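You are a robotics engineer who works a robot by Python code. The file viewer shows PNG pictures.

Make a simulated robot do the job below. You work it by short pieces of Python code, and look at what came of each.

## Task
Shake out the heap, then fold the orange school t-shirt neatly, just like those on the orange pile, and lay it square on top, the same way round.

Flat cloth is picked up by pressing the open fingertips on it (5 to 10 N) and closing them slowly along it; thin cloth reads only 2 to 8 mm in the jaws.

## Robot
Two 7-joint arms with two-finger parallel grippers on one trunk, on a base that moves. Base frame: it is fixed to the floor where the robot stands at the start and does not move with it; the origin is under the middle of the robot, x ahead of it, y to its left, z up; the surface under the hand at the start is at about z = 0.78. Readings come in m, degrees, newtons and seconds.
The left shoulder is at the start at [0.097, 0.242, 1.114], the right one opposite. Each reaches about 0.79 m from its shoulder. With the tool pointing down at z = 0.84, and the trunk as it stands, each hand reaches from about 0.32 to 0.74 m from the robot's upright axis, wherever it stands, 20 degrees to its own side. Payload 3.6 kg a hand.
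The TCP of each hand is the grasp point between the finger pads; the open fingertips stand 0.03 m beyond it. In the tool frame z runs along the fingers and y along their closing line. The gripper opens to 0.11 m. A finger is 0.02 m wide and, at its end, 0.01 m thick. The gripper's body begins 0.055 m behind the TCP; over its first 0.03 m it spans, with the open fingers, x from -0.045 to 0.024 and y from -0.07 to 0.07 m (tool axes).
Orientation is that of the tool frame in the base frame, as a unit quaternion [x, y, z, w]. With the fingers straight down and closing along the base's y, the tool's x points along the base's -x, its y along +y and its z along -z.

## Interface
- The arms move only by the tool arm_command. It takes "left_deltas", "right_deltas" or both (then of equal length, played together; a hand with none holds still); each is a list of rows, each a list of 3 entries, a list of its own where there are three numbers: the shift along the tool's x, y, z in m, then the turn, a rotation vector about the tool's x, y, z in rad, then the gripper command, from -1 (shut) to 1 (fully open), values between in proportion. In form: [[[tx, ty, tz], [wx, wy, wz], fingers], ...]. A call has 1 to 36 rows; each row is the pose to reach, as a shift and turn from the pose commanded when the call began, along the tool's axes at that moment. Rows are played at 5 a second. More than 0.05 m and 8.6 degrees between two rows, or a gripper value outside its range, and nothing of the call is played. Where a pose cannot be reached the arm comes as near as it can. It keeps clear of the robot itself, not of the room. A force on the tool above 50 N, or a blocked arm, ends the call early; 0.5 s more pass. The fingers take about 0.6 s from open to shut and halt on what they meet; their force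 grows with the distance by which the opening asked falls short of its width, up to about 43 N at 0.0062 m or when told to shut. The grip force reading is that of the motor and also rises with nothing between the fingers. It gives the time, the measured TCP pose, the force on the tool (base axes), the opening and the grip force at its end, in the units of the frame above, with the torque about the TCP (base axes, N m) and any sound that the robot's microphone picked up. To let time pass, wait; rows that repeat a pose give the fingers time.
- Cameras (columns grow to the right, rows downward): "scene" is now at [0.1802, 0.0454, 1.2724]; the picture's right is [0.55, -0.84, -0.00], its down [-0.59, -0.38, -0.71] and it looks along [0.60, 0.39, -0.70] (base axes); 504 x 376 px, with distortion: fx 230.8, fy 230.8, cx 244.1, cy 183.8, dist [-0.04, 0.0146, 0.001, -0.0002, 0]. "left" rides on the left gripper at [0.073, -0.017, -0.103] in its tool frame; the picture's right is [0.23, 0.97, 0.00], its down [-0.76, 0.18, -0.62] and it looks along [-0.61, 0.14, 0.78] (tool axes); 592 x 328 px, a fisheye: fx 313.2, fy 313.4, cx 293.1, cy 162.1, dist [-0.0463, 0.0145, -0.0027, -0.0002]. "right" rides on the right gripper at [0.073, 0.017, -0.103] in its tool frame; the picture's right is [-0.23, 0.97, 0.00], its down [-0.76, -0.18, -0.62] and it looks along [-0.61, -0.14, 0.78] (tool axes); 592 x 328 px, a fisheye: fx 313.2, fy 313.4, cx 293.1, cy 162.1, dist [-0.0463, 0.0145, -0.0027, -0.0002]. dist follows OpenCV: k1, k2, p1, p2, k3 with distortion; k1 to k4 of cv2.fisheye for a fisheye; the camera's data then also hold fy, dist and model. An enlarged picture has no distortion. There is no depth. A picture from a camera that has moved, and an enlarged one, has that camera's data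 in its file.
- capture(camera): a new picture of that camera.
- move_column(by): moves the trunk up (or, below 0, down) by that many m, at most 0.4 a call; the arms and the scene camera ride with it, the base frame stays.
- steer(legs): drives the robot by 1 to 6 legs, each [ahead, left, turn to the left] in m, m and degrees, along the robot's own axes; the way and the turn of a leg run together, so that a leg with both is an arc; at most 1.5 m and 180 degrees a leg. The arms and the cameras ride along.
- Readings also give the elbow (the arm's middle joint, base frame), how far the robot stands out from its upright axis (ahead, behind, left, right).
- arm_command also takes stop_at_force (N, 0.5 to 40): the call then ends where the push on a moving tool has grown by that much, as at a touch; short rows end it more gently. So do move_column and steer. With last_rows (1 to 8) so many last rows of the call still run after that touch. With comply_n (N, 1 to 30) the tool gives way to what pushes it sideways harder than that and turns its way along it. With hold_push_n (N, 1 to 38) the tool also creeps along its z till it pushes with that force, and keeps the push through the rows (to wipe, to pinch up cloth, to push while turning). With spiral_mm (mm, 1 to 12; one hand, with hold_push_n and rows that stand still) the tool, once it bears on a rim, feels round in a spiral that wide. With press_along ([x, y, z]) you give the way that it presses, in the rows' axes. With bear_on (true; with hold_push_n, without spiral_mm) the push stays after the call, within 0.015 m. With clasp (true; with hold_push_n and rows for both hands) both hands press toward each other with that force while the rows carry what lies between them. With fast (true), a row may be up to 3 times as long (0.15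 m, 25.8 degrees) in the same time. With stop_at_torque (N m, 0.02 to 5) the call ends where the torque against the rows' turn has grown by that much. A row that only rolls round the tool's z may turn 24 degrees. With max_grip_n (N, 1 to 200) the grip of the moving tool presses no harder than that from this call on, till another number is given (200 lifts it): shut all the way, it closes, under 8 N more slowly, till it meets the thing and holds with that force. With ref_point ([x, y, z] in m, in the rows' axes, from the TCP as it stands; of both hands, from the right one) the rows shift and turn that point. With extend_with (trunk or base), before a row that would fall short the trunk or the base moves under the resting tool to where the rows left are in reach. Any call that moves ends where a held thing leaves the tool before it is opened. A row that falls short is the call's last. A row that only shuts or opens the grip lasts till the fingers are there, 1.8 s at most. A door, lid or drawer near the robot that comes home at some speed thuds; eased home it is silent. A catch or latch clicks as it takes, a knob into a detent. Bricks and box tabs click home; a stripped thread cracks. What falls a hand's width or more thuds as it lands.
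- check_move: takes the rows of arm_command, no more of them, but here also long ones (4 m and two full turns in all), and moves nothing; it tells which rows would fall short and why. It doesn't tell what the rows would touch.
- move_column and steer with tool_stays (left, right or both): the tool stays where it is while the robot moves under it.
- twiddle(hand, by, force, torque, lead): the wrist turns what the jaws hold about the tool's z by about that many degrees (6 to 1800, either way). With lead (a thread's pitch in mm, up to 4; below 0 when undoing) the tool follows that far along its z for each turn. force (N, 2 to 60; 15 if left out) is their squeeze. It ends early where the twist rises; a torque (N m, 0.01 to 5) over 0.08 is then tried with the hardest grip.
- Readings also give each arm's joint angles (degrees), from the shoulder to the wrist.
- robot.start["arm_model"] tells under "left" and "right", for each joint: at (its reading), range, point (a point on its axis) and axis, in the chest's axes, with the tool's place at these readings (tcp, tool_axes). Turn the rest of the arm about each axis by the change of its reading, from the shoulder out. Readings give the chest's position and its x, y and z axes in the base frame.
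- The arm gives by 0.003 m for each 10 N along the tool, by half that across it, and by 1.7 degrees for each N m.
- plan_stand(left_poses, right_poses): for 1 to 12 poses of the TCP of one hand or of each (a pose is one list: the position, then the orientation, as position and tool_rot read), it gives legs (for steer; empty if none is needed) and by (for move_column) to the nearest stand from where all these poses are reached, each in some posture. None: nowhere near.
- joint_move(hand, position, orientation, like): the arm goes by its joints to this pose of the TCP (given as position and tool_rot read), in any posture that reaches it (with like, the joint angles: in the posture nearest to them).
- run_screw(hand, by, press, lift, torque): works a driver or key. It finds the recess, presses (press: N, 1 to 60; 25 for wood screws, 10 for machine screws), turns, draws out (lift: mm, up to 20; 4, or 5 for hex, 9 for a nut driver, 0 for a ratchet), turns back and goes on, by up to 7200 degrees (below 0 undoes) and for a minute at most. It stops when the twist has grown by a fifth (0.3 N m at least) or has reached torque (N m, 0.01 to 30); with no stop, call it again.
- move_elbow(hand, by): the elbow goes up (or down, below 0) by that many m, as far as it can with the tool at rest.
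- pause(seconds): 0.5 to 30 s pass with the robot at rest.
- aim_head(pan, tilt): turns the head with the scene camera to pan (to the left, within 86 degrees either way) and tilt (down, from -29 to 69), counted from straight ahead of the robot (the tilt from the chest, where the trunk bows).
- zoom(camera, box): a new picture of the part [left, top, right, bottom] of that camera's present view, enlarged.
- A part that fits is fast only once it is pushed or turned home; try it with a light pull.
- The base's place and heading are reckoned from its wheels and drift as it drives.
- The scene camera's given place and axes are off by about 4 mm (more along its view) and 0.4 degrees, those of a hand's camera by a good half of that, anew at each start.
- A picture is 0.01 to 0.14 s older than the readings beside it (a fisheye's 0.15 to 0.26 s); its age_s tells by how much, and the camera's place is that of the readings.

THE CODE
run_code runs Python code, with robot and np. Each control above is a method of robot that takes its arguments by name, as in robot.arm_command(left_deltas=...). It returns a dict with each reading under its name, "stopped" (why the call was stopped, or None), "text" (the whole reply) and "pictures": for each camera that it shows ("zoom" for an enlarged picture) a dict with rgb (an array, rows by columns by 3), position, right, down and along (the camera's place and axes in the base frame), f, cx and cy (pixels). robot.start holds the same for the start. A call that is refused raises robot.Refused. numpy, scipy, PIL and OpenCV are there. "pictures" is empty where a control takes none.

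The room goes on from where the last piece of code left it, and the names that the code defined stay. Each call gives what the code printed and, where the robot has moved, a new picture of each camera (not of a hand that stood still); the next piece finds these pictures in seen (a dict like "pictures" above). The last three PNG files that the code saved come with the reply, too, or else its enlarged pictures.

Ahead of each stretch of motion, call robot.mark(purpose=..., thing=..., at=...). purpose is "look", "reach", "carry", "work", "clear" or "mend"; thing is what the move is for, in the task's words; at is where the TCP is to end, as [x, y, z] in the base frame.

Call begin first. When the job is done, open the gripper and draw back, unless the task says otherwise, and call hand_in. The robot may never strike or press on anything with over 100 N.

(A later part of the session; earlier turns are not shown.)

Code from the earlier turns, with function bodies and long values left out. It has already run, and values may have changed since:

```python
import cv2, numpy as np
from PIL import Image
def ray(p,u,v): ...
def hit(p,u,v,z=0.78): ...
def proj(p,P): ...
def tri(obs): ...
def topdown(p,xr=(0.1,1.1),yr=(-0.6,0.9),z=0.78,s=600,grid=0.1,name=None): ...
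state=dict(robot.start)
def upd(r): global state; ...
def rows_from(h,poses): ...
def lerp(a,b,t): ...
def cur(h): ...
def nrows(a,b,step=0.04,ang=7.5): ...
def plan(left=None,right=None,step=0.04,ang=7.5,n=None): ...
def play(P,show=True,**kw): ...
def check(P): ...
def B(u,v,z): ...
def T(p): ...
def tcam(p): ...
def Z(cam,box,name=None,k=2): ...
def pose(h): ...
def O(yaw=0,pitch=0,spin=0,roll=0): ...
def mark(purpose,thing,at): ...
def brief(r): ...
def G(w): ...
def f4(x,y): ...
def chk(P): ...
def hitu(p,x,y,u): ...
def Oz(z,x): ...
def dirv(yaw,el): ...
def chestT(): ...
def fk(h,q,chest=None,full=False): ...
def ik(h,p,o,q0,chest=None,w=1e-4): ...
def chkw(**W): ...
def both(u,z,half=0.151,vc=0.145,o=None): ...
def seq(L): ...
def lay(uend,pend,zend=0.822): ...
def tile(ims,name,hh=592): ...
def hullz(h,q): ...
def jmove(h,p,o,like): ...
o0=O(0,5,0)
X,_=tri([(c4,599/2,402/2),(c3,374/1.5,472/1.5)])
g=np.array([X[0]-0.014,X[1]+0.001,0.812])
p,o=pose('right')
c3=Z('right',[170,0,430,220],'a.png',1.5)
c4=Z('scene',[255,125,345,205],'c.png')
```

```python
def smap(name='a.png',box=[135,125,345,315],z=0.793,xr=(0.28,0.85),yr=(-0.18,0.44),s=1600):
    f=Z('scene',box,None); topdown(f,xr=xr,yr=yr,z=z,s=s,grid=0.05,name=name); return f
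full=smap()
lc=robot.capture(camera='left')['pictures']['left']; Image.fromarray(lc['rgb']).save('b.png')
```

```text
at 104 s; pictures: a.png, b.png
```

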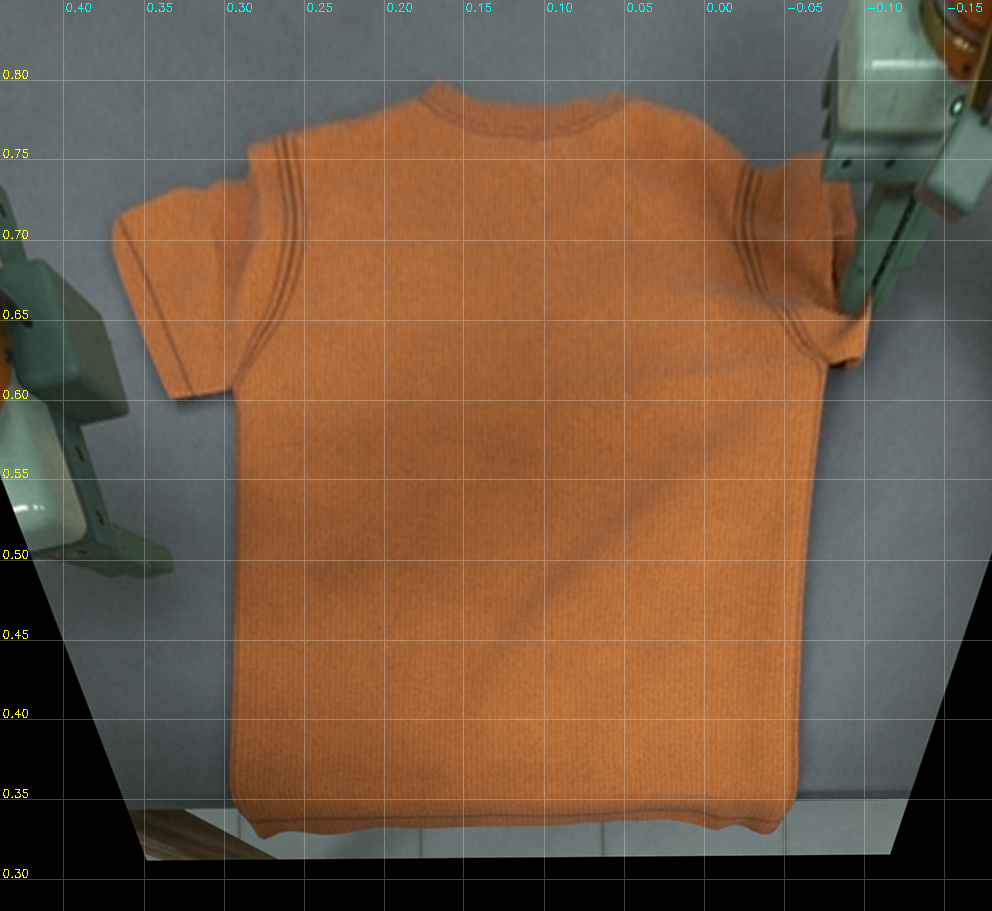

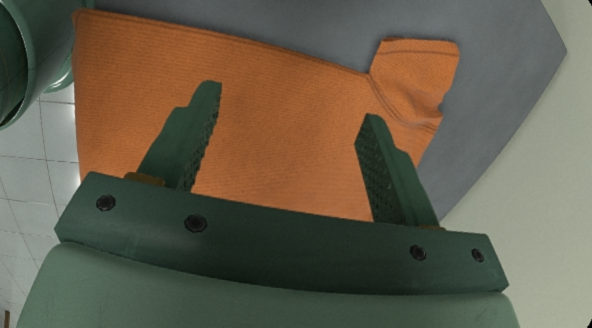

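```python
mark('reach','orange t-shirt, right cuff top corner',[0.68,-0.09,0.825])
r=play(plan(right=[([0.638,-0.084,0.824],None,-1),([0.638,-0.084,0.826],None,G(0.025)),([0.642,-0.088,0.87],None,G(0.035)),([0.66,-0.10,0.895],None,G(0.05))],step=0.025))
c3=Z('right',[170,0,430,220],'a.png',1.5)
c4=Z('scene',[265,130,345,205],'b.png')
```

```text
t=105.3 stop=None
 left p=[0.4702 0.2997 0.9294] F=[-0.2  0.2  0.1] open=0.0698 gf=0.0 q=[  73   48  -59  138  112 -134   46]
 right p=[ 0.6598 -0.1008  0.8948] F=[-0.2  0.2 -0.3] open=0.0499 gf=0.2 q=[ 104   31  -98   72  124 -100   72]
at 105 s; pictures: scene, right, a.png, b.png
```

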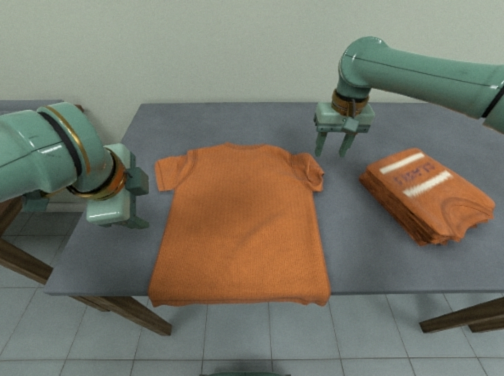

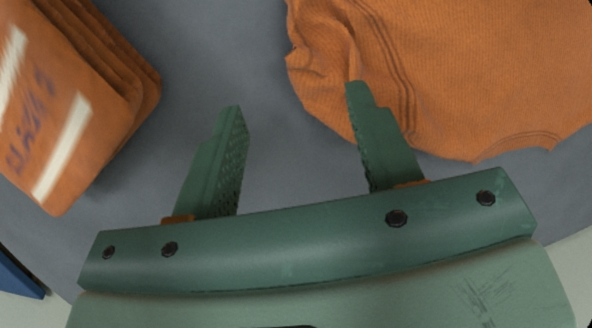

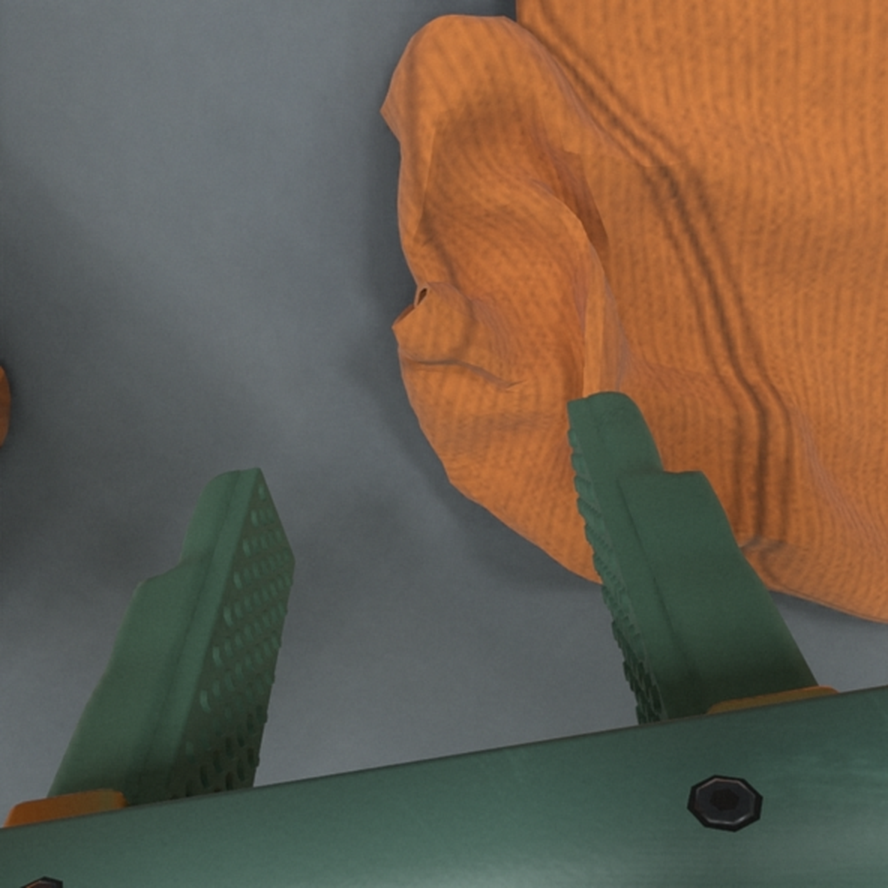

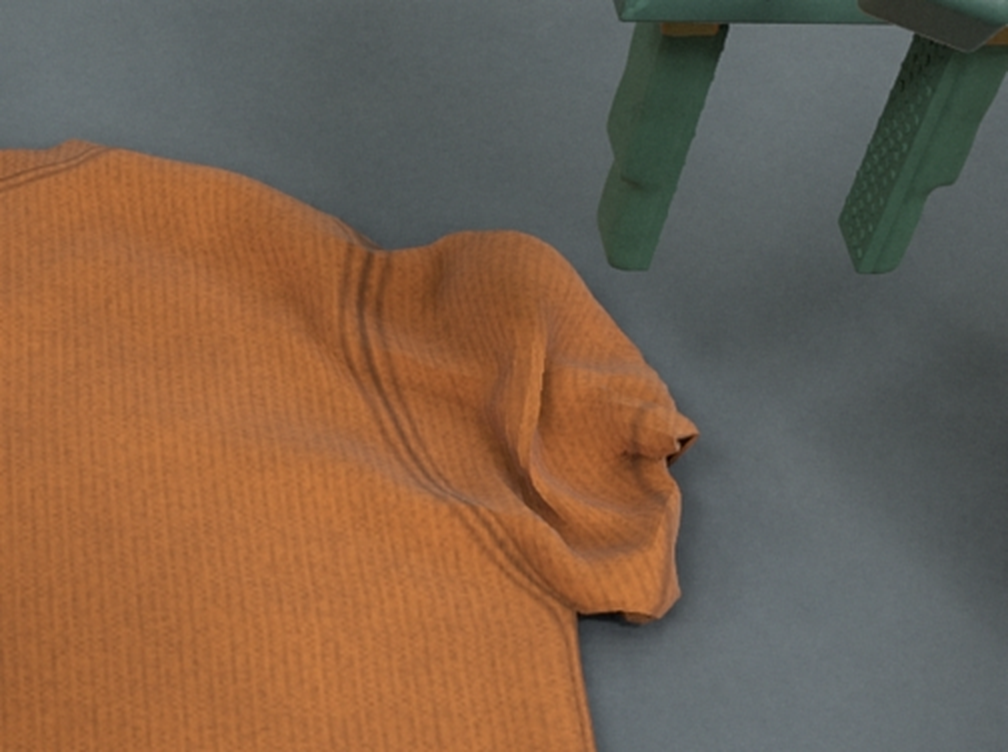

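```python
c5=Z('right',[270,20,370,130],'a.png',1.5)
c6=Z('scene',[295,150,335,195],'b.png')
print('tip',tri([(c4,698/2,432/2),(c3,393/1.5,328/1.5)]))
print('tip2',tri([(c4,680/2,442/2),(c3,424/1.5,292/1.5)]))
print('low',tri([(c4,681/2,595/2),(c3,382/1.5,112/1.5)]))
print('seam',tri([(c4,392/2,250/2),(c3,745/1.5,550/1.5)]))
l3=Z('left',[355,20,475,140],'c.png',1.5)
s3=Z('scene',[145,135,215,200],None)
print('Lcuff low',tri([(full,*(proj(full,[0.601,0.334,0.793])[0])),(tcam(lc),381,40)]))
```

```text
tip (array([ 0.6493, -0.1033,  0.8135]), array([0.0012, 0.0012]))
tip2 (array([ 0.642 , -0.0955,  0.8178]), array([0.0016, 0.0016]))
low (array([ 0.6144, -0.0978,  0.7874]), array([0.0016, 0.0016]))
seam (array([ 0.7224, -0.0318,  0.8124]), array([0.0016, 0.0016]))
Lcuff low (array([0.5958, 0.3311, 0.7984]), array([0.0007, 0.0007]))
at 105 s; pictures: a.png, b.png, c.png
```

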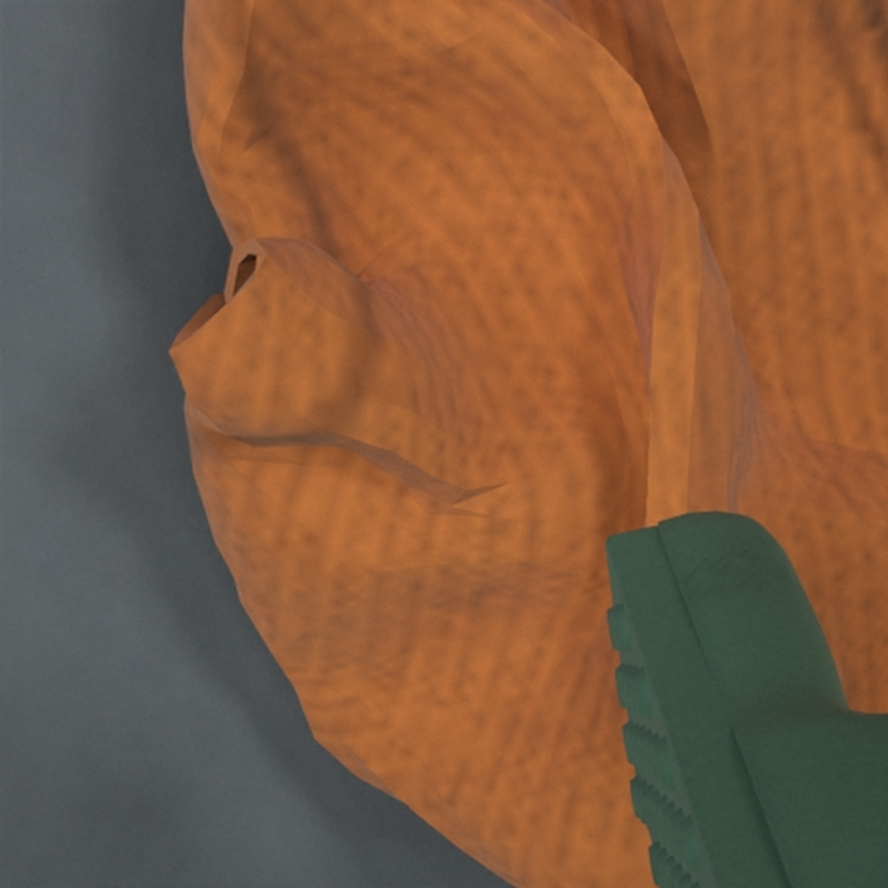

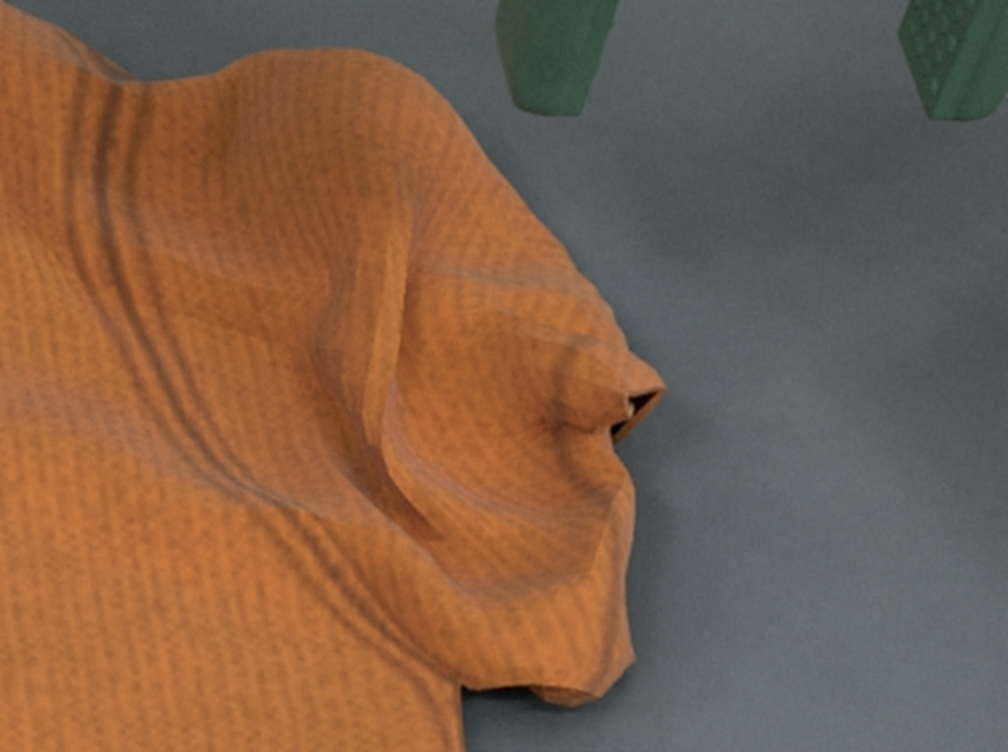

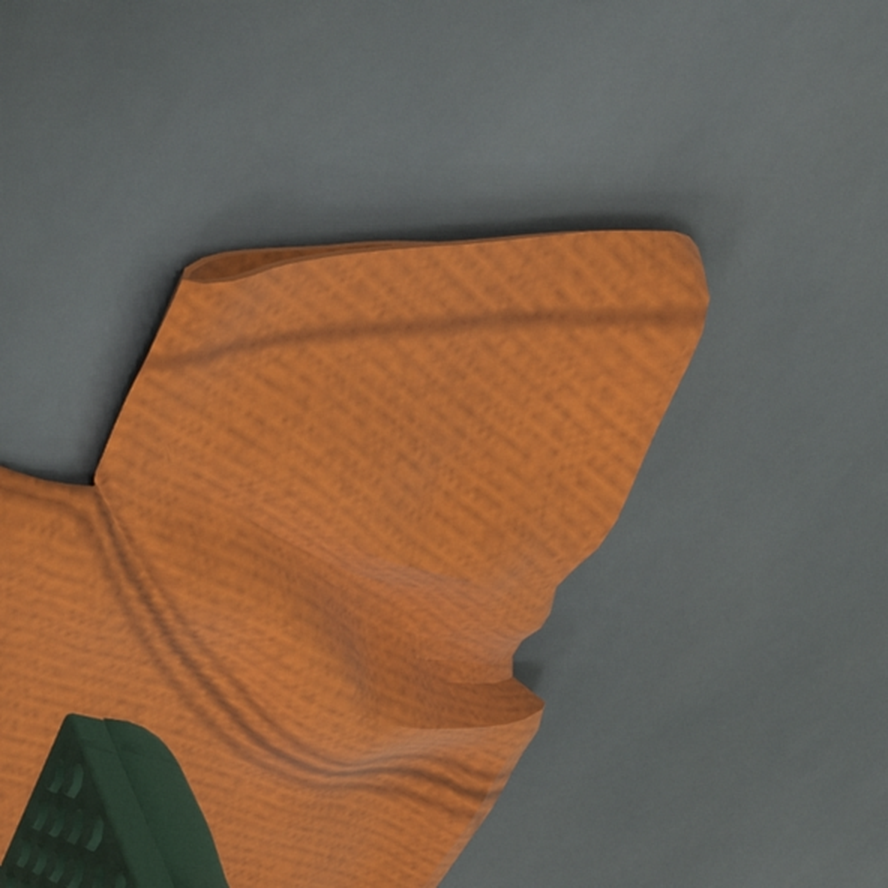

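```python
oLc=O(15,5,0)
gLc=np.array([0.688,0.351,0.812]); gRc=np.array([0.649,-0.100,0.832])
P=plan(left=[([0.60,0.34,0.92],O(5,10,35),G(0.05)),(gLc+[-0.003,0,0.045],oLc,G(0.04))],right=[([0.654,-0.10,0.88],None,G(0.04)),(gRc+[0,0,0.02],None,G(0.032))],step=0.035,ang=8)
t=chk(P);print(len(P['left']),t[:400])
if 'every row' in t:
    mark('reach','orange t-shirt, both cuffs',gLc)
    r=play(P)
    l3=Z('left',[170,0,430,220],'a.png',1.5)
    c3=Z('right',[170,0,430,220],'b.png',1.5)
    s3=Z('scene',[130,130,215,200],'c.png')
```

```text
13 every row is in reach
t=108.7 stop=None
 left p=[0.6852 0.3511 0.8564] F=[-0.1  0.  -0.1] open=0.0400 gf=0.0 q=[  80   27  -59   66   99 -117   84]
 right p=[ 0.6492 -0.0993  0.8522] F=[0.1 0.1 0. ] open=0.0319 gf=0.0 q=[ 99  32 -99  74 119 -95  72]
at 109 s; pictures: scene, right, left, a.png, b.png, c.png
```

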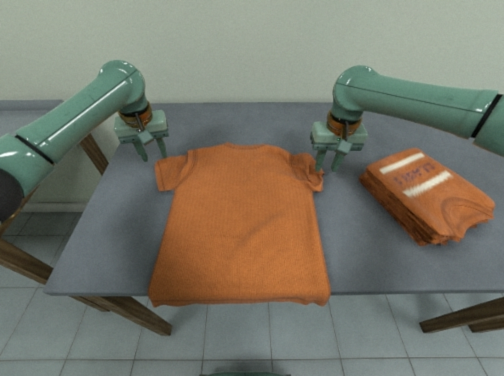

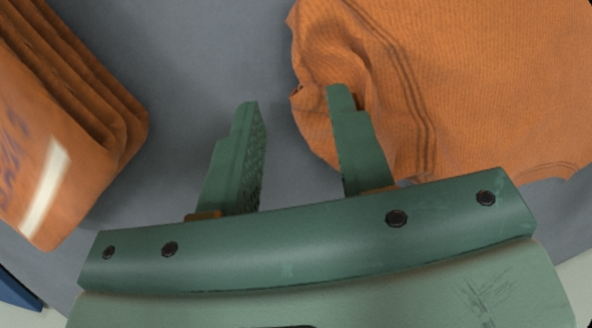

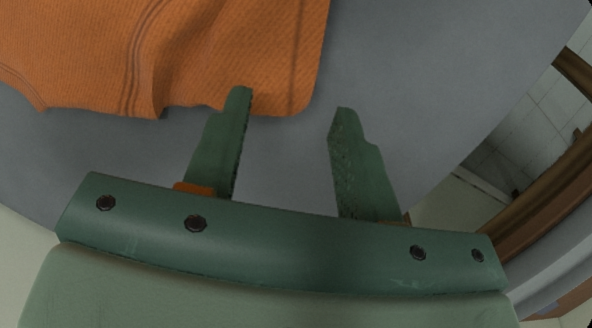

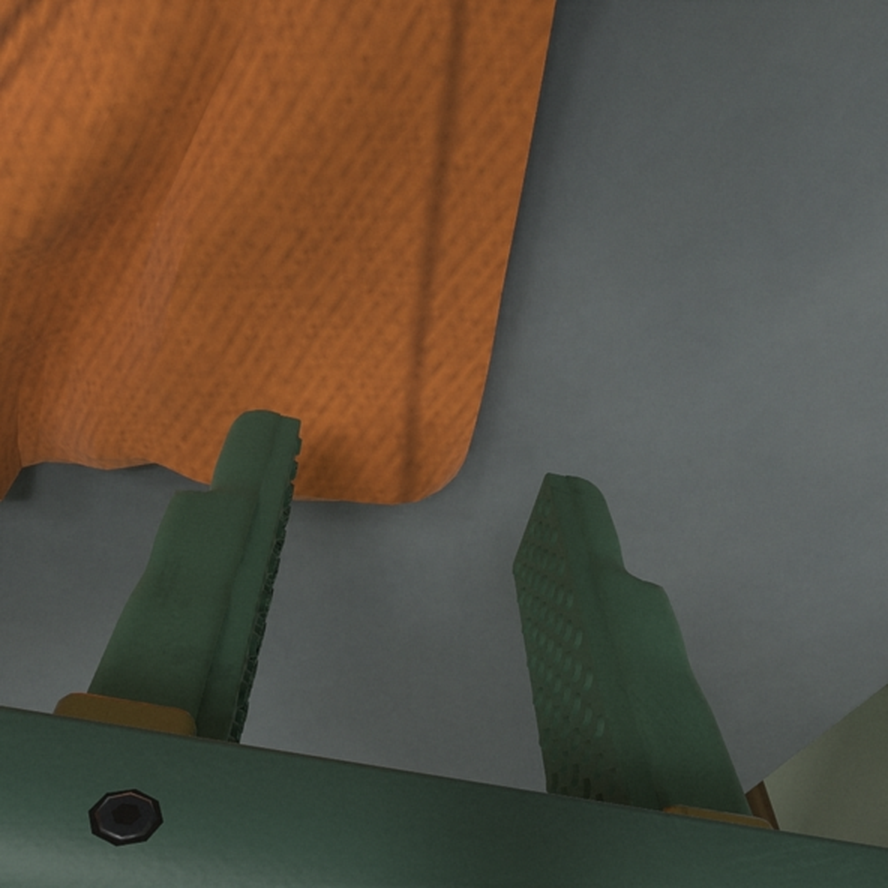

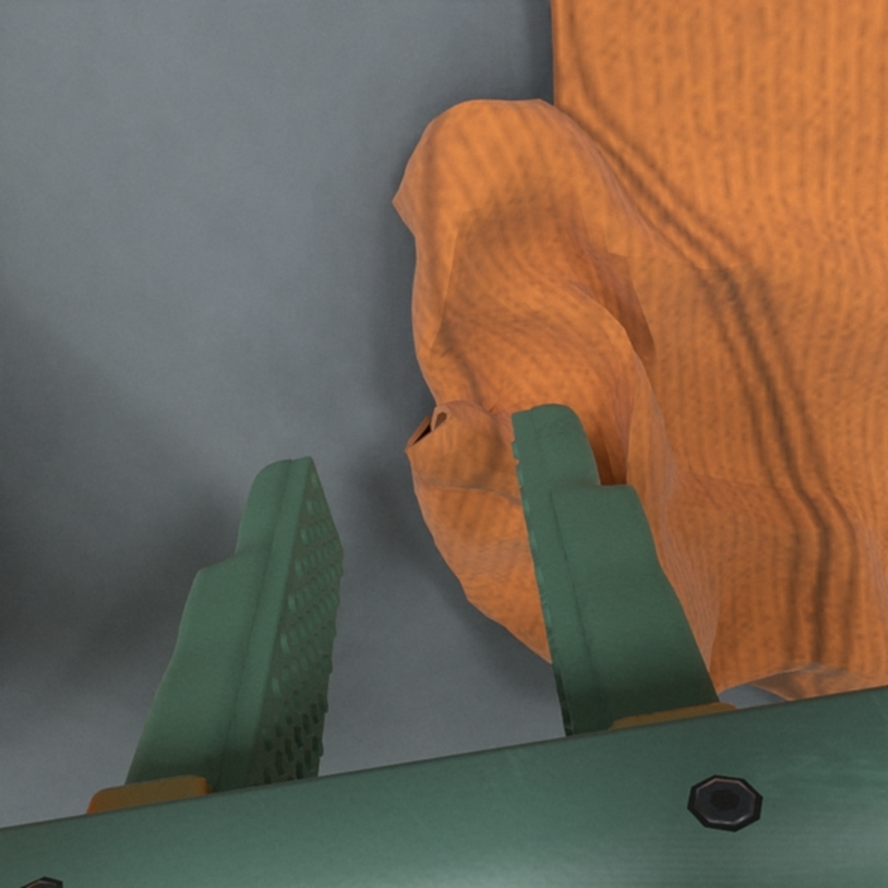

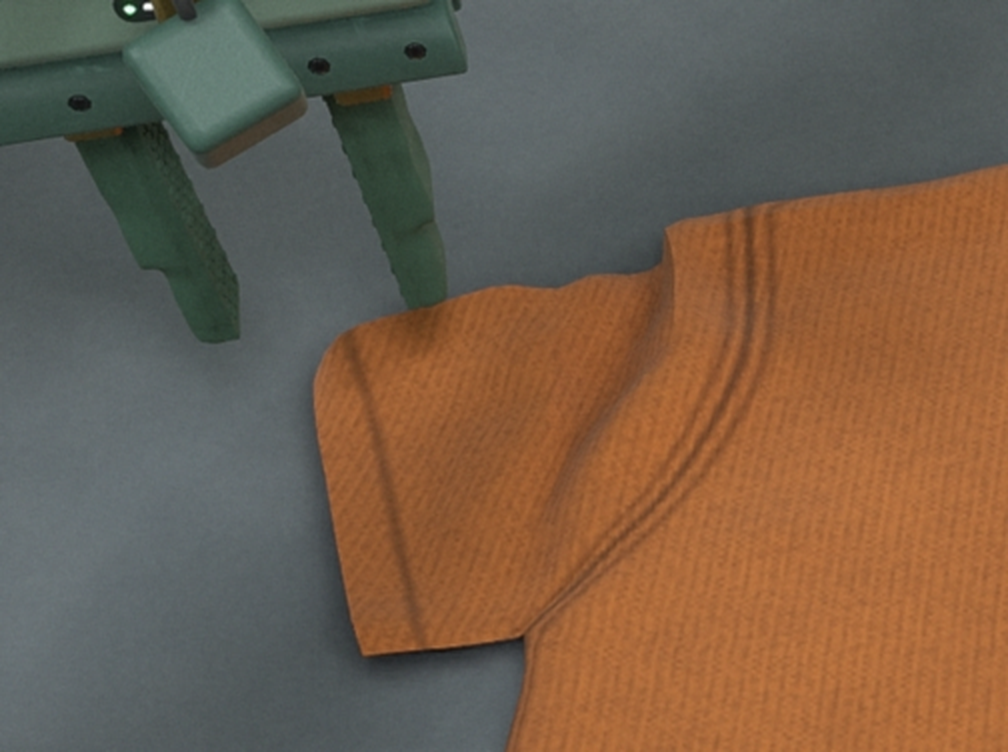

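```python
print(hit(l3,488/1.5,380/1.5,0.792),hit(l3,450/1.5,485/1.5,0.792),hit(l3,300/1.5,497/1.5,0.792))
gLc=np.array([0.682,0.352,0.808])
P=plan(left=[(gLc+[0,0,0.022],oLc,G(0.04)),(gLc,oLc,G(0.04))],right=[(gRc,None,None),(None,None,None)],step=0.012)
r=play(P,stop_at_force=5)
pl,ol=pose('left');pr_,or_=pose('right')
r=play(plan(left=[(pl+[0,0,-0.001],None,G(0.028)),(None,None,G(0.016)),(None,None,-1)],right=[(None,None,G(0.024)),(None,None,G(0.016)),(None,None,-1)]))
l3=Z('left',[170,0,430,220],'a.png',1.2)
c3=Z('right',[170,0,430,220],'b.png',1.2)
```

```text
[0.6794 0.3619 0.792 ] [0.7045 0.3674 0.792 ] [0.7231 0.3399 0.792 ]
t=111.5 stop=stopped in row 5 (left hand): the force on the tool changed by as much as was asked; the commanded pose now lies on the row's line, as far along as the tool got
 left p=[0.6823 0.3513 0.8126] F=[0.3 1.  2.9] open=0.0398 gf=0.0 q=[  76   26  -59   64   93 -110   80]
 right p=[ 0.6486 -0.1003  0.8325] F=[-0.   0.2  0.1] open=0.0319 gf=0.1 q=[ 97  31 -99  74 116 -93  71]
t=112.7 stop=None
 left p=[0.6818 0.3514 0.8126] F=[ 0.9 -1.   3.4] open=0.0027 gf=42.1 q=[  75   26  -59   64   93 -110   80]
 right p=[ 0.6489 -0.101   0.8326] F=[0.2 0.2 0. ] open=0.0018 gf=43.2 q=[ 97  31 -98  73 116 -93  71]
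at 113 s; pictures: scene, right, left, a.png, b.png
```

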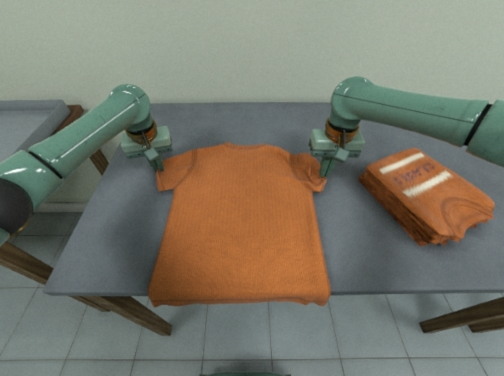

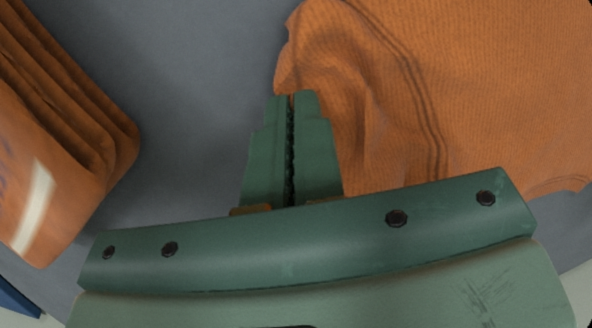

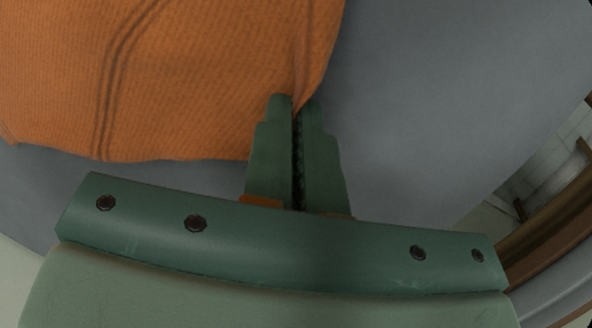

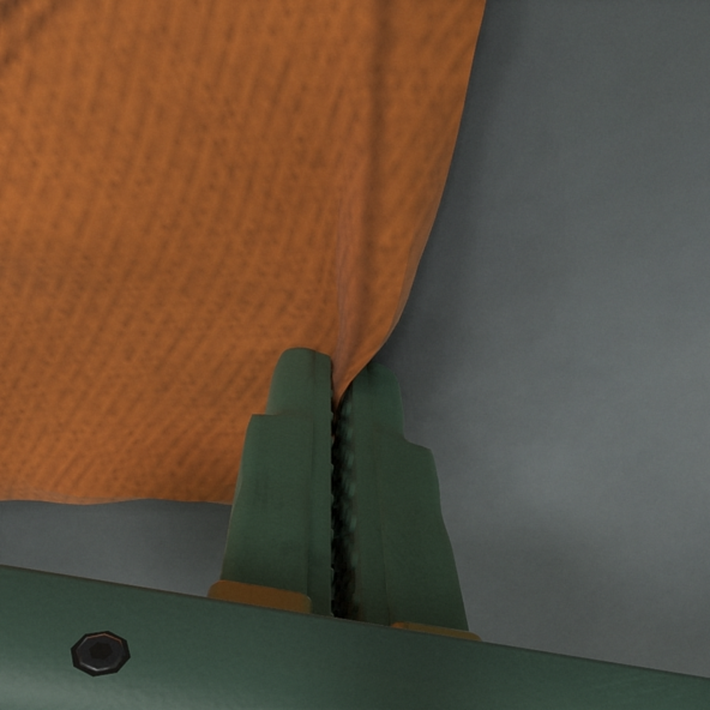

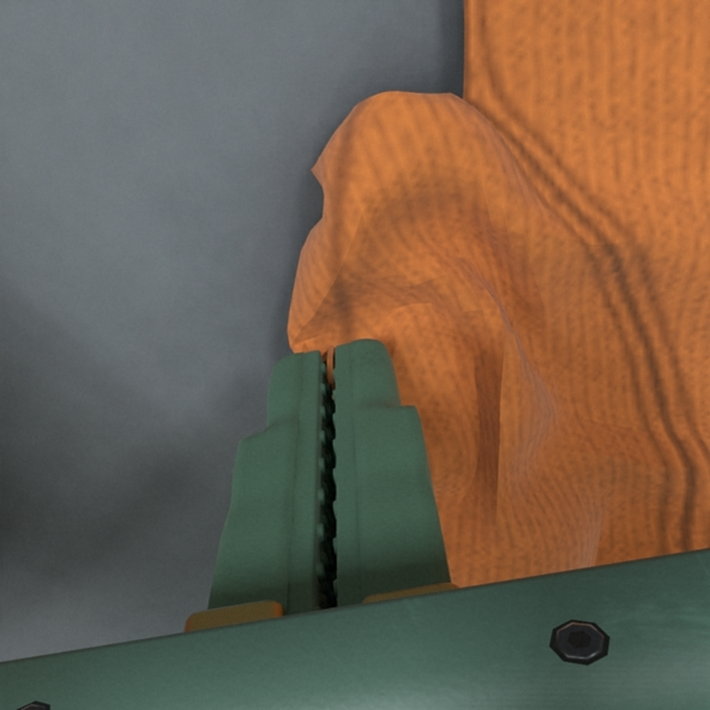

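```python
mark('work','orange t-shirt, sleeves: pull straight',[0.678,-0.122,0.85])
r=play(plan(left=[([0.682,0.352,0.822],None,-1),([0.682,0.356,0.825],None,-1)],right=[([0.658,-0.104,0.856],None,-1),([0.678,-0.122,0.856],None,-1)],step=0.012))
c3=Z('right',[170,0,430,220],'b.png',1.5)
c4=Z('scene',[265,125,365,205],'c.png')
full=smap()
```

```text
t=114.3 stop=None
 left p=[0.6824 0.3562 0.8236] F=[ 0.2 -0.4 -0.2] open=0.0027 gf=41.9 q=[  76   27  -59   64   94 -112   81]
 right p=[ 0.6776 -0.1219  0.8555] F=[-0.3  0.6 -0.1] open=0.0018 gf=42.5 q=[ 98  30 -96  64 120 -97  64]
at 115 s; pictures: scene, right, left, b.png, c.png, a.png
```

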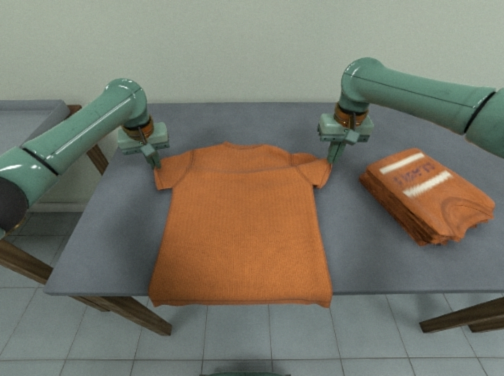

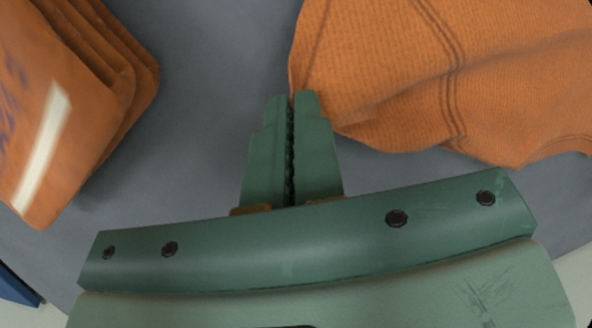

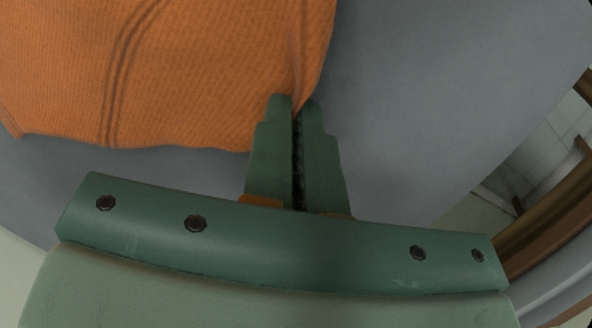

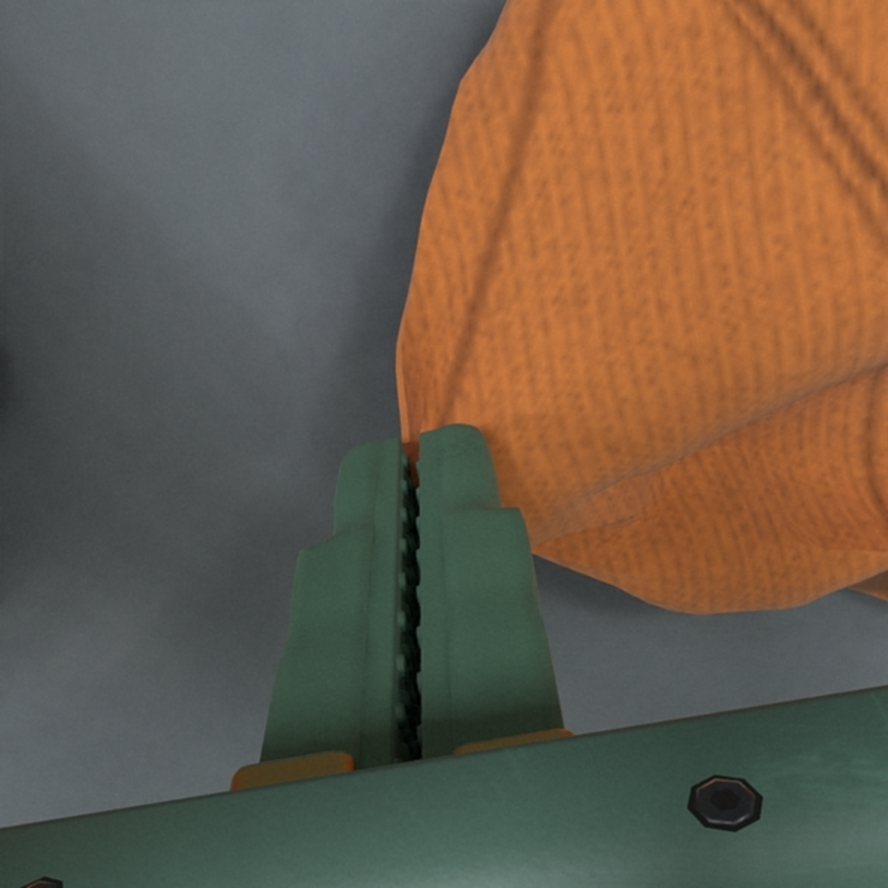

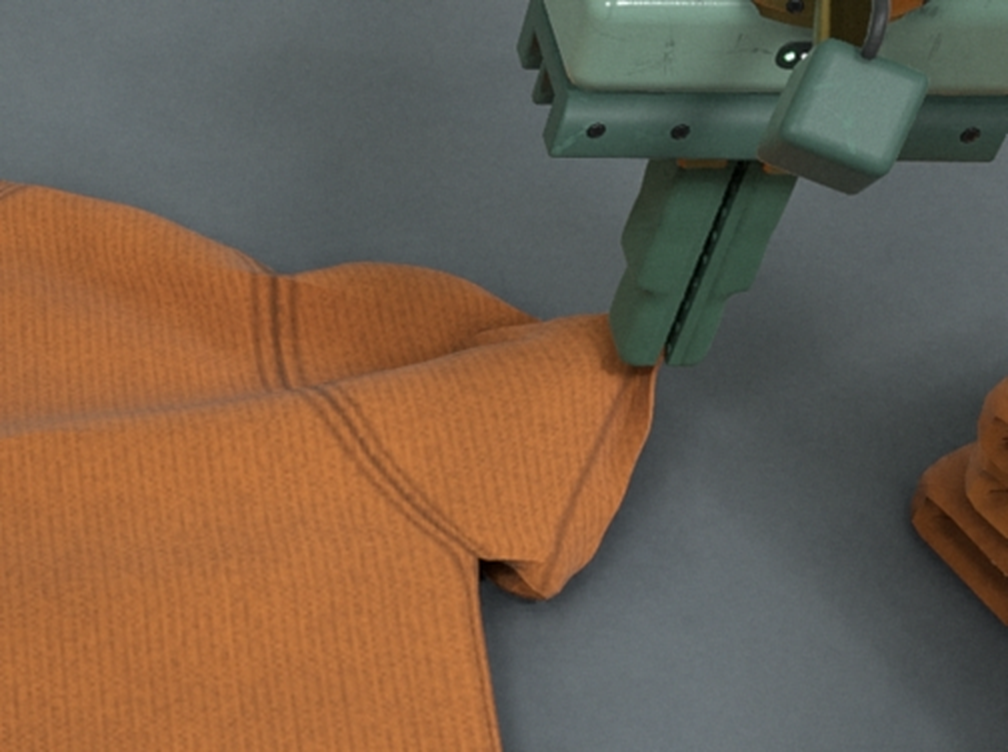

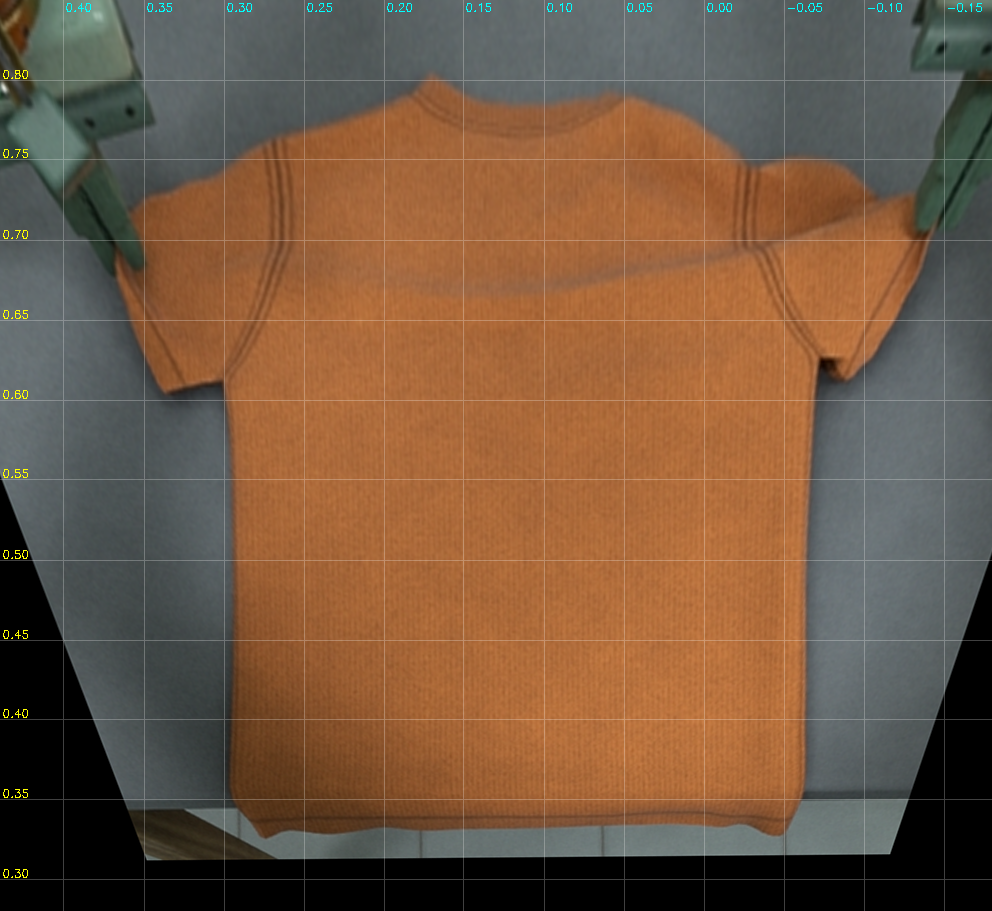

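```python
ZT=0.782
def foldpath(v_start,v_end,z0,z1,h,n):
    out=[]
    for i in range(1,n+1):
        th=np.pi*i/n; c=(1-np.cos(th))/2
        out.append((v_start+(v_end-v_start)*c, z0+(z1-z0)*c+h*np.sin(th)))
    return out
V0=0.115
for o_ in (O(0,0,0),O(20,0,0),O(0,0,0,10)):
  WR=[([0.678,-0.125,0.825],O(0,0,0),-1),([0.66,-0.11,0.88],O(0,0,0),0),([0.385,0.28,0.88],o_,0),([0.385,0.28,0.813],o_,0),([0.385,0.21,0.86],o_,0),([0.385,0.16,0.83],o_,0)]
  WL=[(pose('left')[0],oLc,-1)]*4+[([0.682,0.21,0.92],O(5,5,0),-1),([0.682,0.07,0.845],O(-10,10,0),-1)]
  print(chkw(left=WL,right=WR)[:700],'\n')
```

```text
every row is in reach 

every row is in reach 

every row is in reach
at 115 s; pictures: scene
```

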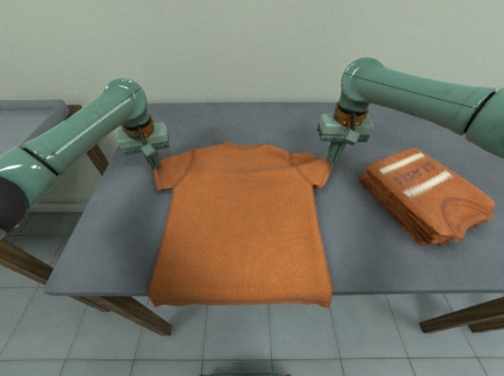

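```python
def armpts(h,q):
    p,o,J,A=fk(h,q,full=True)
    K=[J[1],J[3],J[5],p-0.055*o.apply([0,0,1]),p]
    return np.vstack([np.linspace(K[i],K[i+1],12) for i in range(4)]+[[p+o.apply([0.073,0,-0.103])]]),J
def clear(qL,qR):
    A,JL=armpts('left',qL);B_,JR=armpts('right',qR)
    D=np.linalg.norm(A[:,None]-B_[None],axis=2); i,j=np.unravel_index(D.argmin(),D.shape)
    return round(D.min(),3),A[i],B_[j]
qL=np.array(state['left_joint angles'],float);qR=np.array(state['right_joint angles'],float)
print(armpts('left',qL)[1][3])
for pL,pR in (([0.682,0.356,0.825],[0.385,0.28,0.88]),([0.682,0.356,0.825],[0.385,0.28,0.813]),([0.682,0.21,0.92],[0.385,0.21,0.86]),([0.682,0.07,0.845],[0.385,0.16,0.83])):
    a,e=ik('left',np.array(pL),O(5,5,0),qL); b,e2=ik('right',np.array(pR),O(0,0,0),qR)
    print(np.round(a),np.round(b),round(e,4),round(e2,4),clear(a,b))
```

```text
[0.4024 0.4701 1.0006]
[  76.   27.  -58.   65.   94. -112.   70.] [ 101.  -19.  -97.   84.  120. -101.  135.] 0.0 0.0 (np.float64(0.155), array([0.2811, 0.4153, 1.0514]), array([0.312, 0.28 , 0.983]))
[  76.   27.  -58.   65.   94. -112.   70.] [  85.  -18.  -96.   81.  107. -106.  134.] 0.0 0.0 (np.float64(0.17), array([0.3291, 0.4377, 1.0304]), array([0.3851, 0.28  , 1.003 ]))
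[  90.   12.  -66.   61.  107. -122.   91.] [ 99.  -6. -99. 101. 115. -98. 138.] 0.0 0.0 (np.float64(0.17), array([0.3598, 0.3767, 1.0748]), array([0.3851, 0.21  , 1.05  ]))
[ 92. -23. -70.  11.  91. -97.  68.] [  97.    2. -103.  109.  109.  -95.  138.] 0.0001 0.0 (np.float64(0.073), array([0.412 , 0.2033, 1.0726]), array([0.3851, 0.16  , 1.02  ]))
at 115 s; pictures: none, as the robot has not moved
```

```python
for pit,rol in((20,20),(28,25),(28,35)):
    a=qL.copy();b=qR.copy()
    for t_,(pL,pR) in enumerate((([0.682,0.356,0.825],[0.385,0.28,0.813]),([0.682,0.21,0.92],[0.385,0.21,0.86]),([0.672,0.07,0.845],[0.385,0.15,0.83]))):
        a,e=ik('left',np.array(pL),O(0,5+(pit-5)*t_/2,0),a); b,e2=ik('right',np.array(pR),O(0,0,0,rol*t_/2),b)
    print(pit,rol,O(0,0,0,rol).apply([0,0,1]),np.round(a),np.round(b),round(e,4),round(e2,4),clear(a,b))
```

```text
20 20 [ 0.      0.342  -0.9397] [ 84.  -4. -76.  58.  79. -99.  89.] [ 76.  18. -87. 121.  90. -94. 130.] 0.0 0.0 (np.float64(0.168), array([0.5123, 0.1964, 1.0233]), array([0.3851, 0.0934, 0.9855]))
28 25 [ 0.      0.4226 -0.9063] [ 82.  -1. -78.  66.  71. -96.  95.] [ 73.  21. -85. 123.  86. -89. 126.] 0.0 0.0 (np.float64(0.167), array([0.528 , 0.1599, 1.0129]), array([0.3851, 0.0801, 0.9799]))
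28 35 [ 0.      0.5736 -0.8192] [ 82.  -1. -78.  66.  71. -96.  95.] [ 66.  26. -81. 125.  78. -79. 116.] 0.0 0.0 (np.float64(0.176), array([0.5592, 0.07  , 0.9017]), array([0.385 , 0.0903, 0.9153]))
at 115 s; pictures: none, as the robot has not moved
```

```python
o0=O(0,0,0)
P=plan(right=[([0.676,-0.128,0.822],o0,-1),([0.676,-0.128,0.824],o0,G(0.02)),([0.672,-0.128,0.865],o0,G(0.03)),([0.56,0.05,0.91],o0,G(0.04)),([0.385,0.283,0.86],o0,G(0.04))],step=[0.02,0.02,0.03,0.045,0.04])
t=chk(P);print(len(P['right']),t[:400])
if 'every row' in t:
    mark('reach','orange t-shirt, left side near the hem',[0.385,0.285,0.813])
    r=play(P)
    c3=Z('right',[170,0,430,220],'b.png',1.5)
    c4=Z('scene',[265,130,355,205],'c.png')
    topdown(tcam(seen['right']),xr=(0.28,0.52),yr=(0.15,0.40),z=0.788,s=3000,grid=0.02,name='a.png')
```

```text
18 every row is in reach
t=119.3 stop=None
 left p=[0.6821 0.3561 0.8237] F=[-0.2 -0.5 -0.2] open=0.0027 gf=42.6 q=[  76   27  -59   64   94 -112   81]
 right p=[0.3842 0.2839 0.8603] F=[-0.1 -0.2 -0.5] open=0.0407 gf=0.1 q=[ 106  -21 -105   83  121  -89  130]
at 119 s; pictures: scene, right, b.png, c.png, a.png
```

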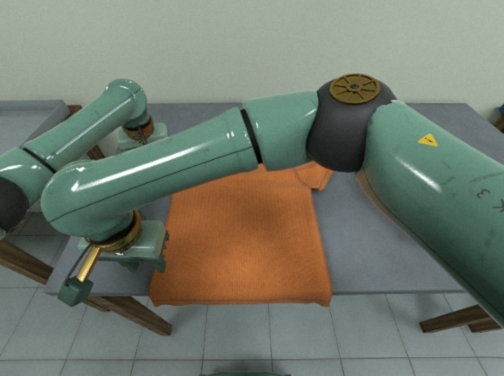

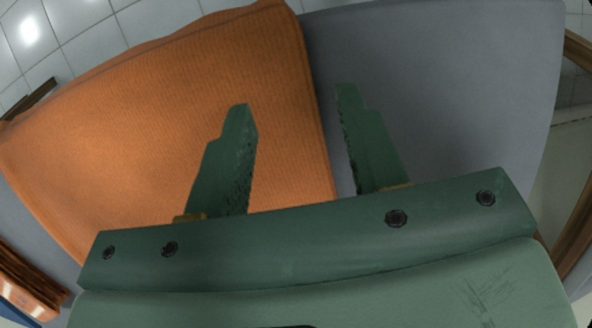

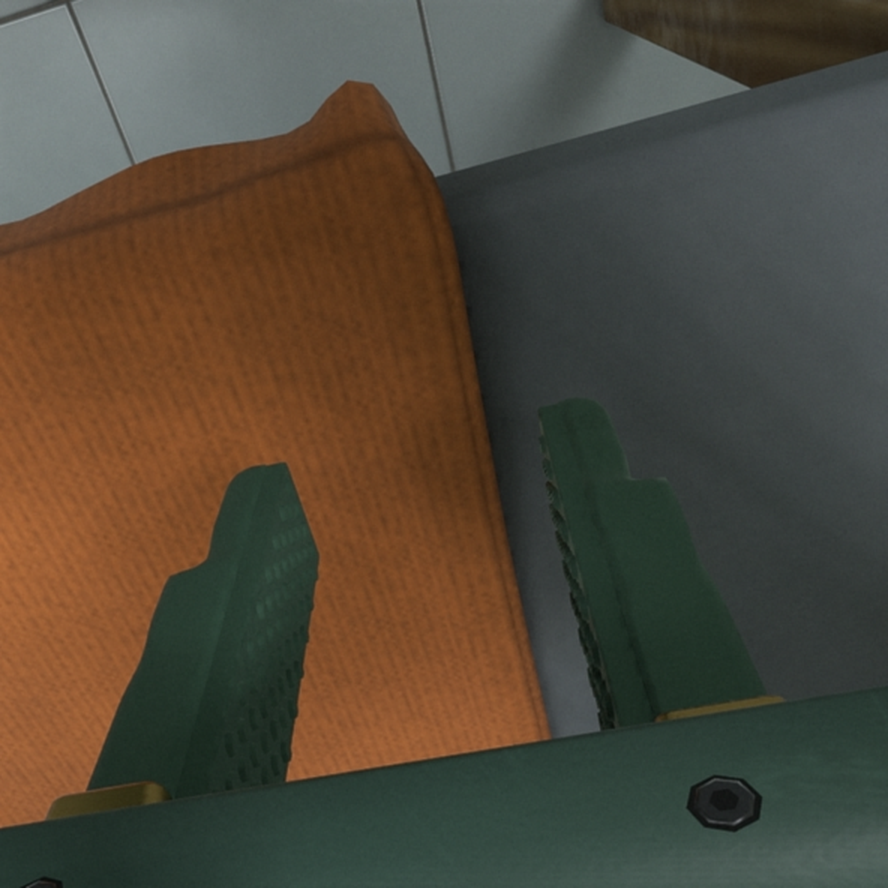

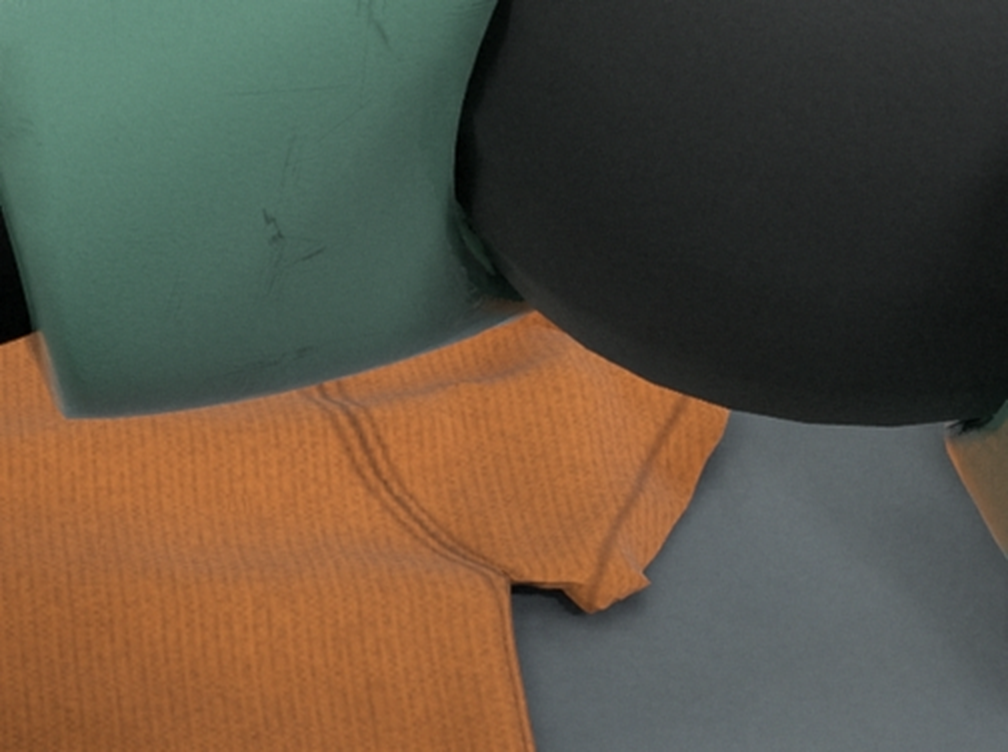

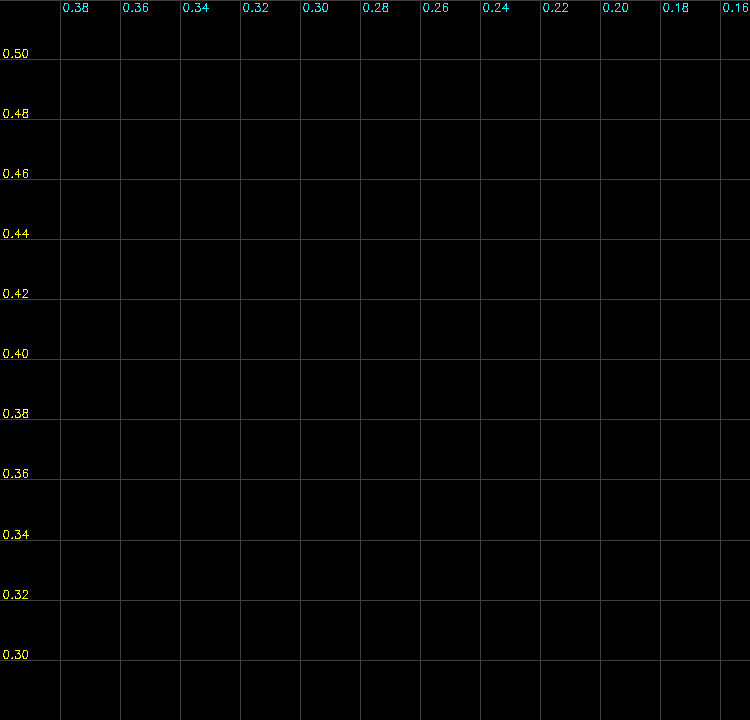

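```python
E=hit(c3,490/1.5,440/1.5,0.79);print(E,hit(c3,465/1.5,290/1.5,0.79),hit(c3,520/1.5,590/1.5,0.79),hit(c3,600/1.5,132/1.5,0.782),hit(c3,600/1.5,165/1.5,0.782))
vg=E[1]-0.009
g=np.array([0.378,vg,0.806])
r=play(plan(right=[(g+[0,0,0.026],o0,G(0.04))],step=0.02),show=False)
r=play(plan(right=[(g,o0,G(0.04))],step=0.013),stop_at_force=5)
p,o=pose('right')
r=play(plan(right=[(p+[0,-0.005,-0.001],None,G(0.03)),(p+[0,-0.01,-0.001],None,G(0.018)),(p+[0,-0.014,-0.001],None,-1)]))
c3=Z('right',[170,0,430,220],'b.png',1.5)
```

```text
[0.3985 0.2974 0.79  ] [0.3667 0.2982 0.79  ] [0.4389 0.2976 0.79  ] [0.3474 0.327  0.782 ] [0.3528 0.3264 0.782 ]
t=122.0 stop=stopped in row 2 (right hand): the force on the tool changed by as much as was asked; the commanded pose now lies on the row's line, as far along as the tool got
 left p=[0.6819 0.3563 0.8238] F=[-0.1 -0.1  0.2] open=0.0027 gf=42.1 q=[  76   27  -59   65   95 -112   81]
 right p=[0.3778 0.2888 0.8104] F=[-0.7  0.3  3.1] open=0.0407 gf=0.1 q=[  98  -23 -108   80  114  -88  129]
t=123.0 stop=None
 left p=[0.6819 0.3566 0.8239] F=[ 0.2 -0.2  0.3] open=0.0027 gf=42.3 q=[  76   27  -59   65   95 -112   81]
 right p=[0.3776 0.2754 0.8103] F=[-0.2  2.6  4.5] open=0.0025 gf=31.8 q=[  98  -20 -108   84  113  -87  130]
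at 123 s; pictures: scene, right, b.png
```

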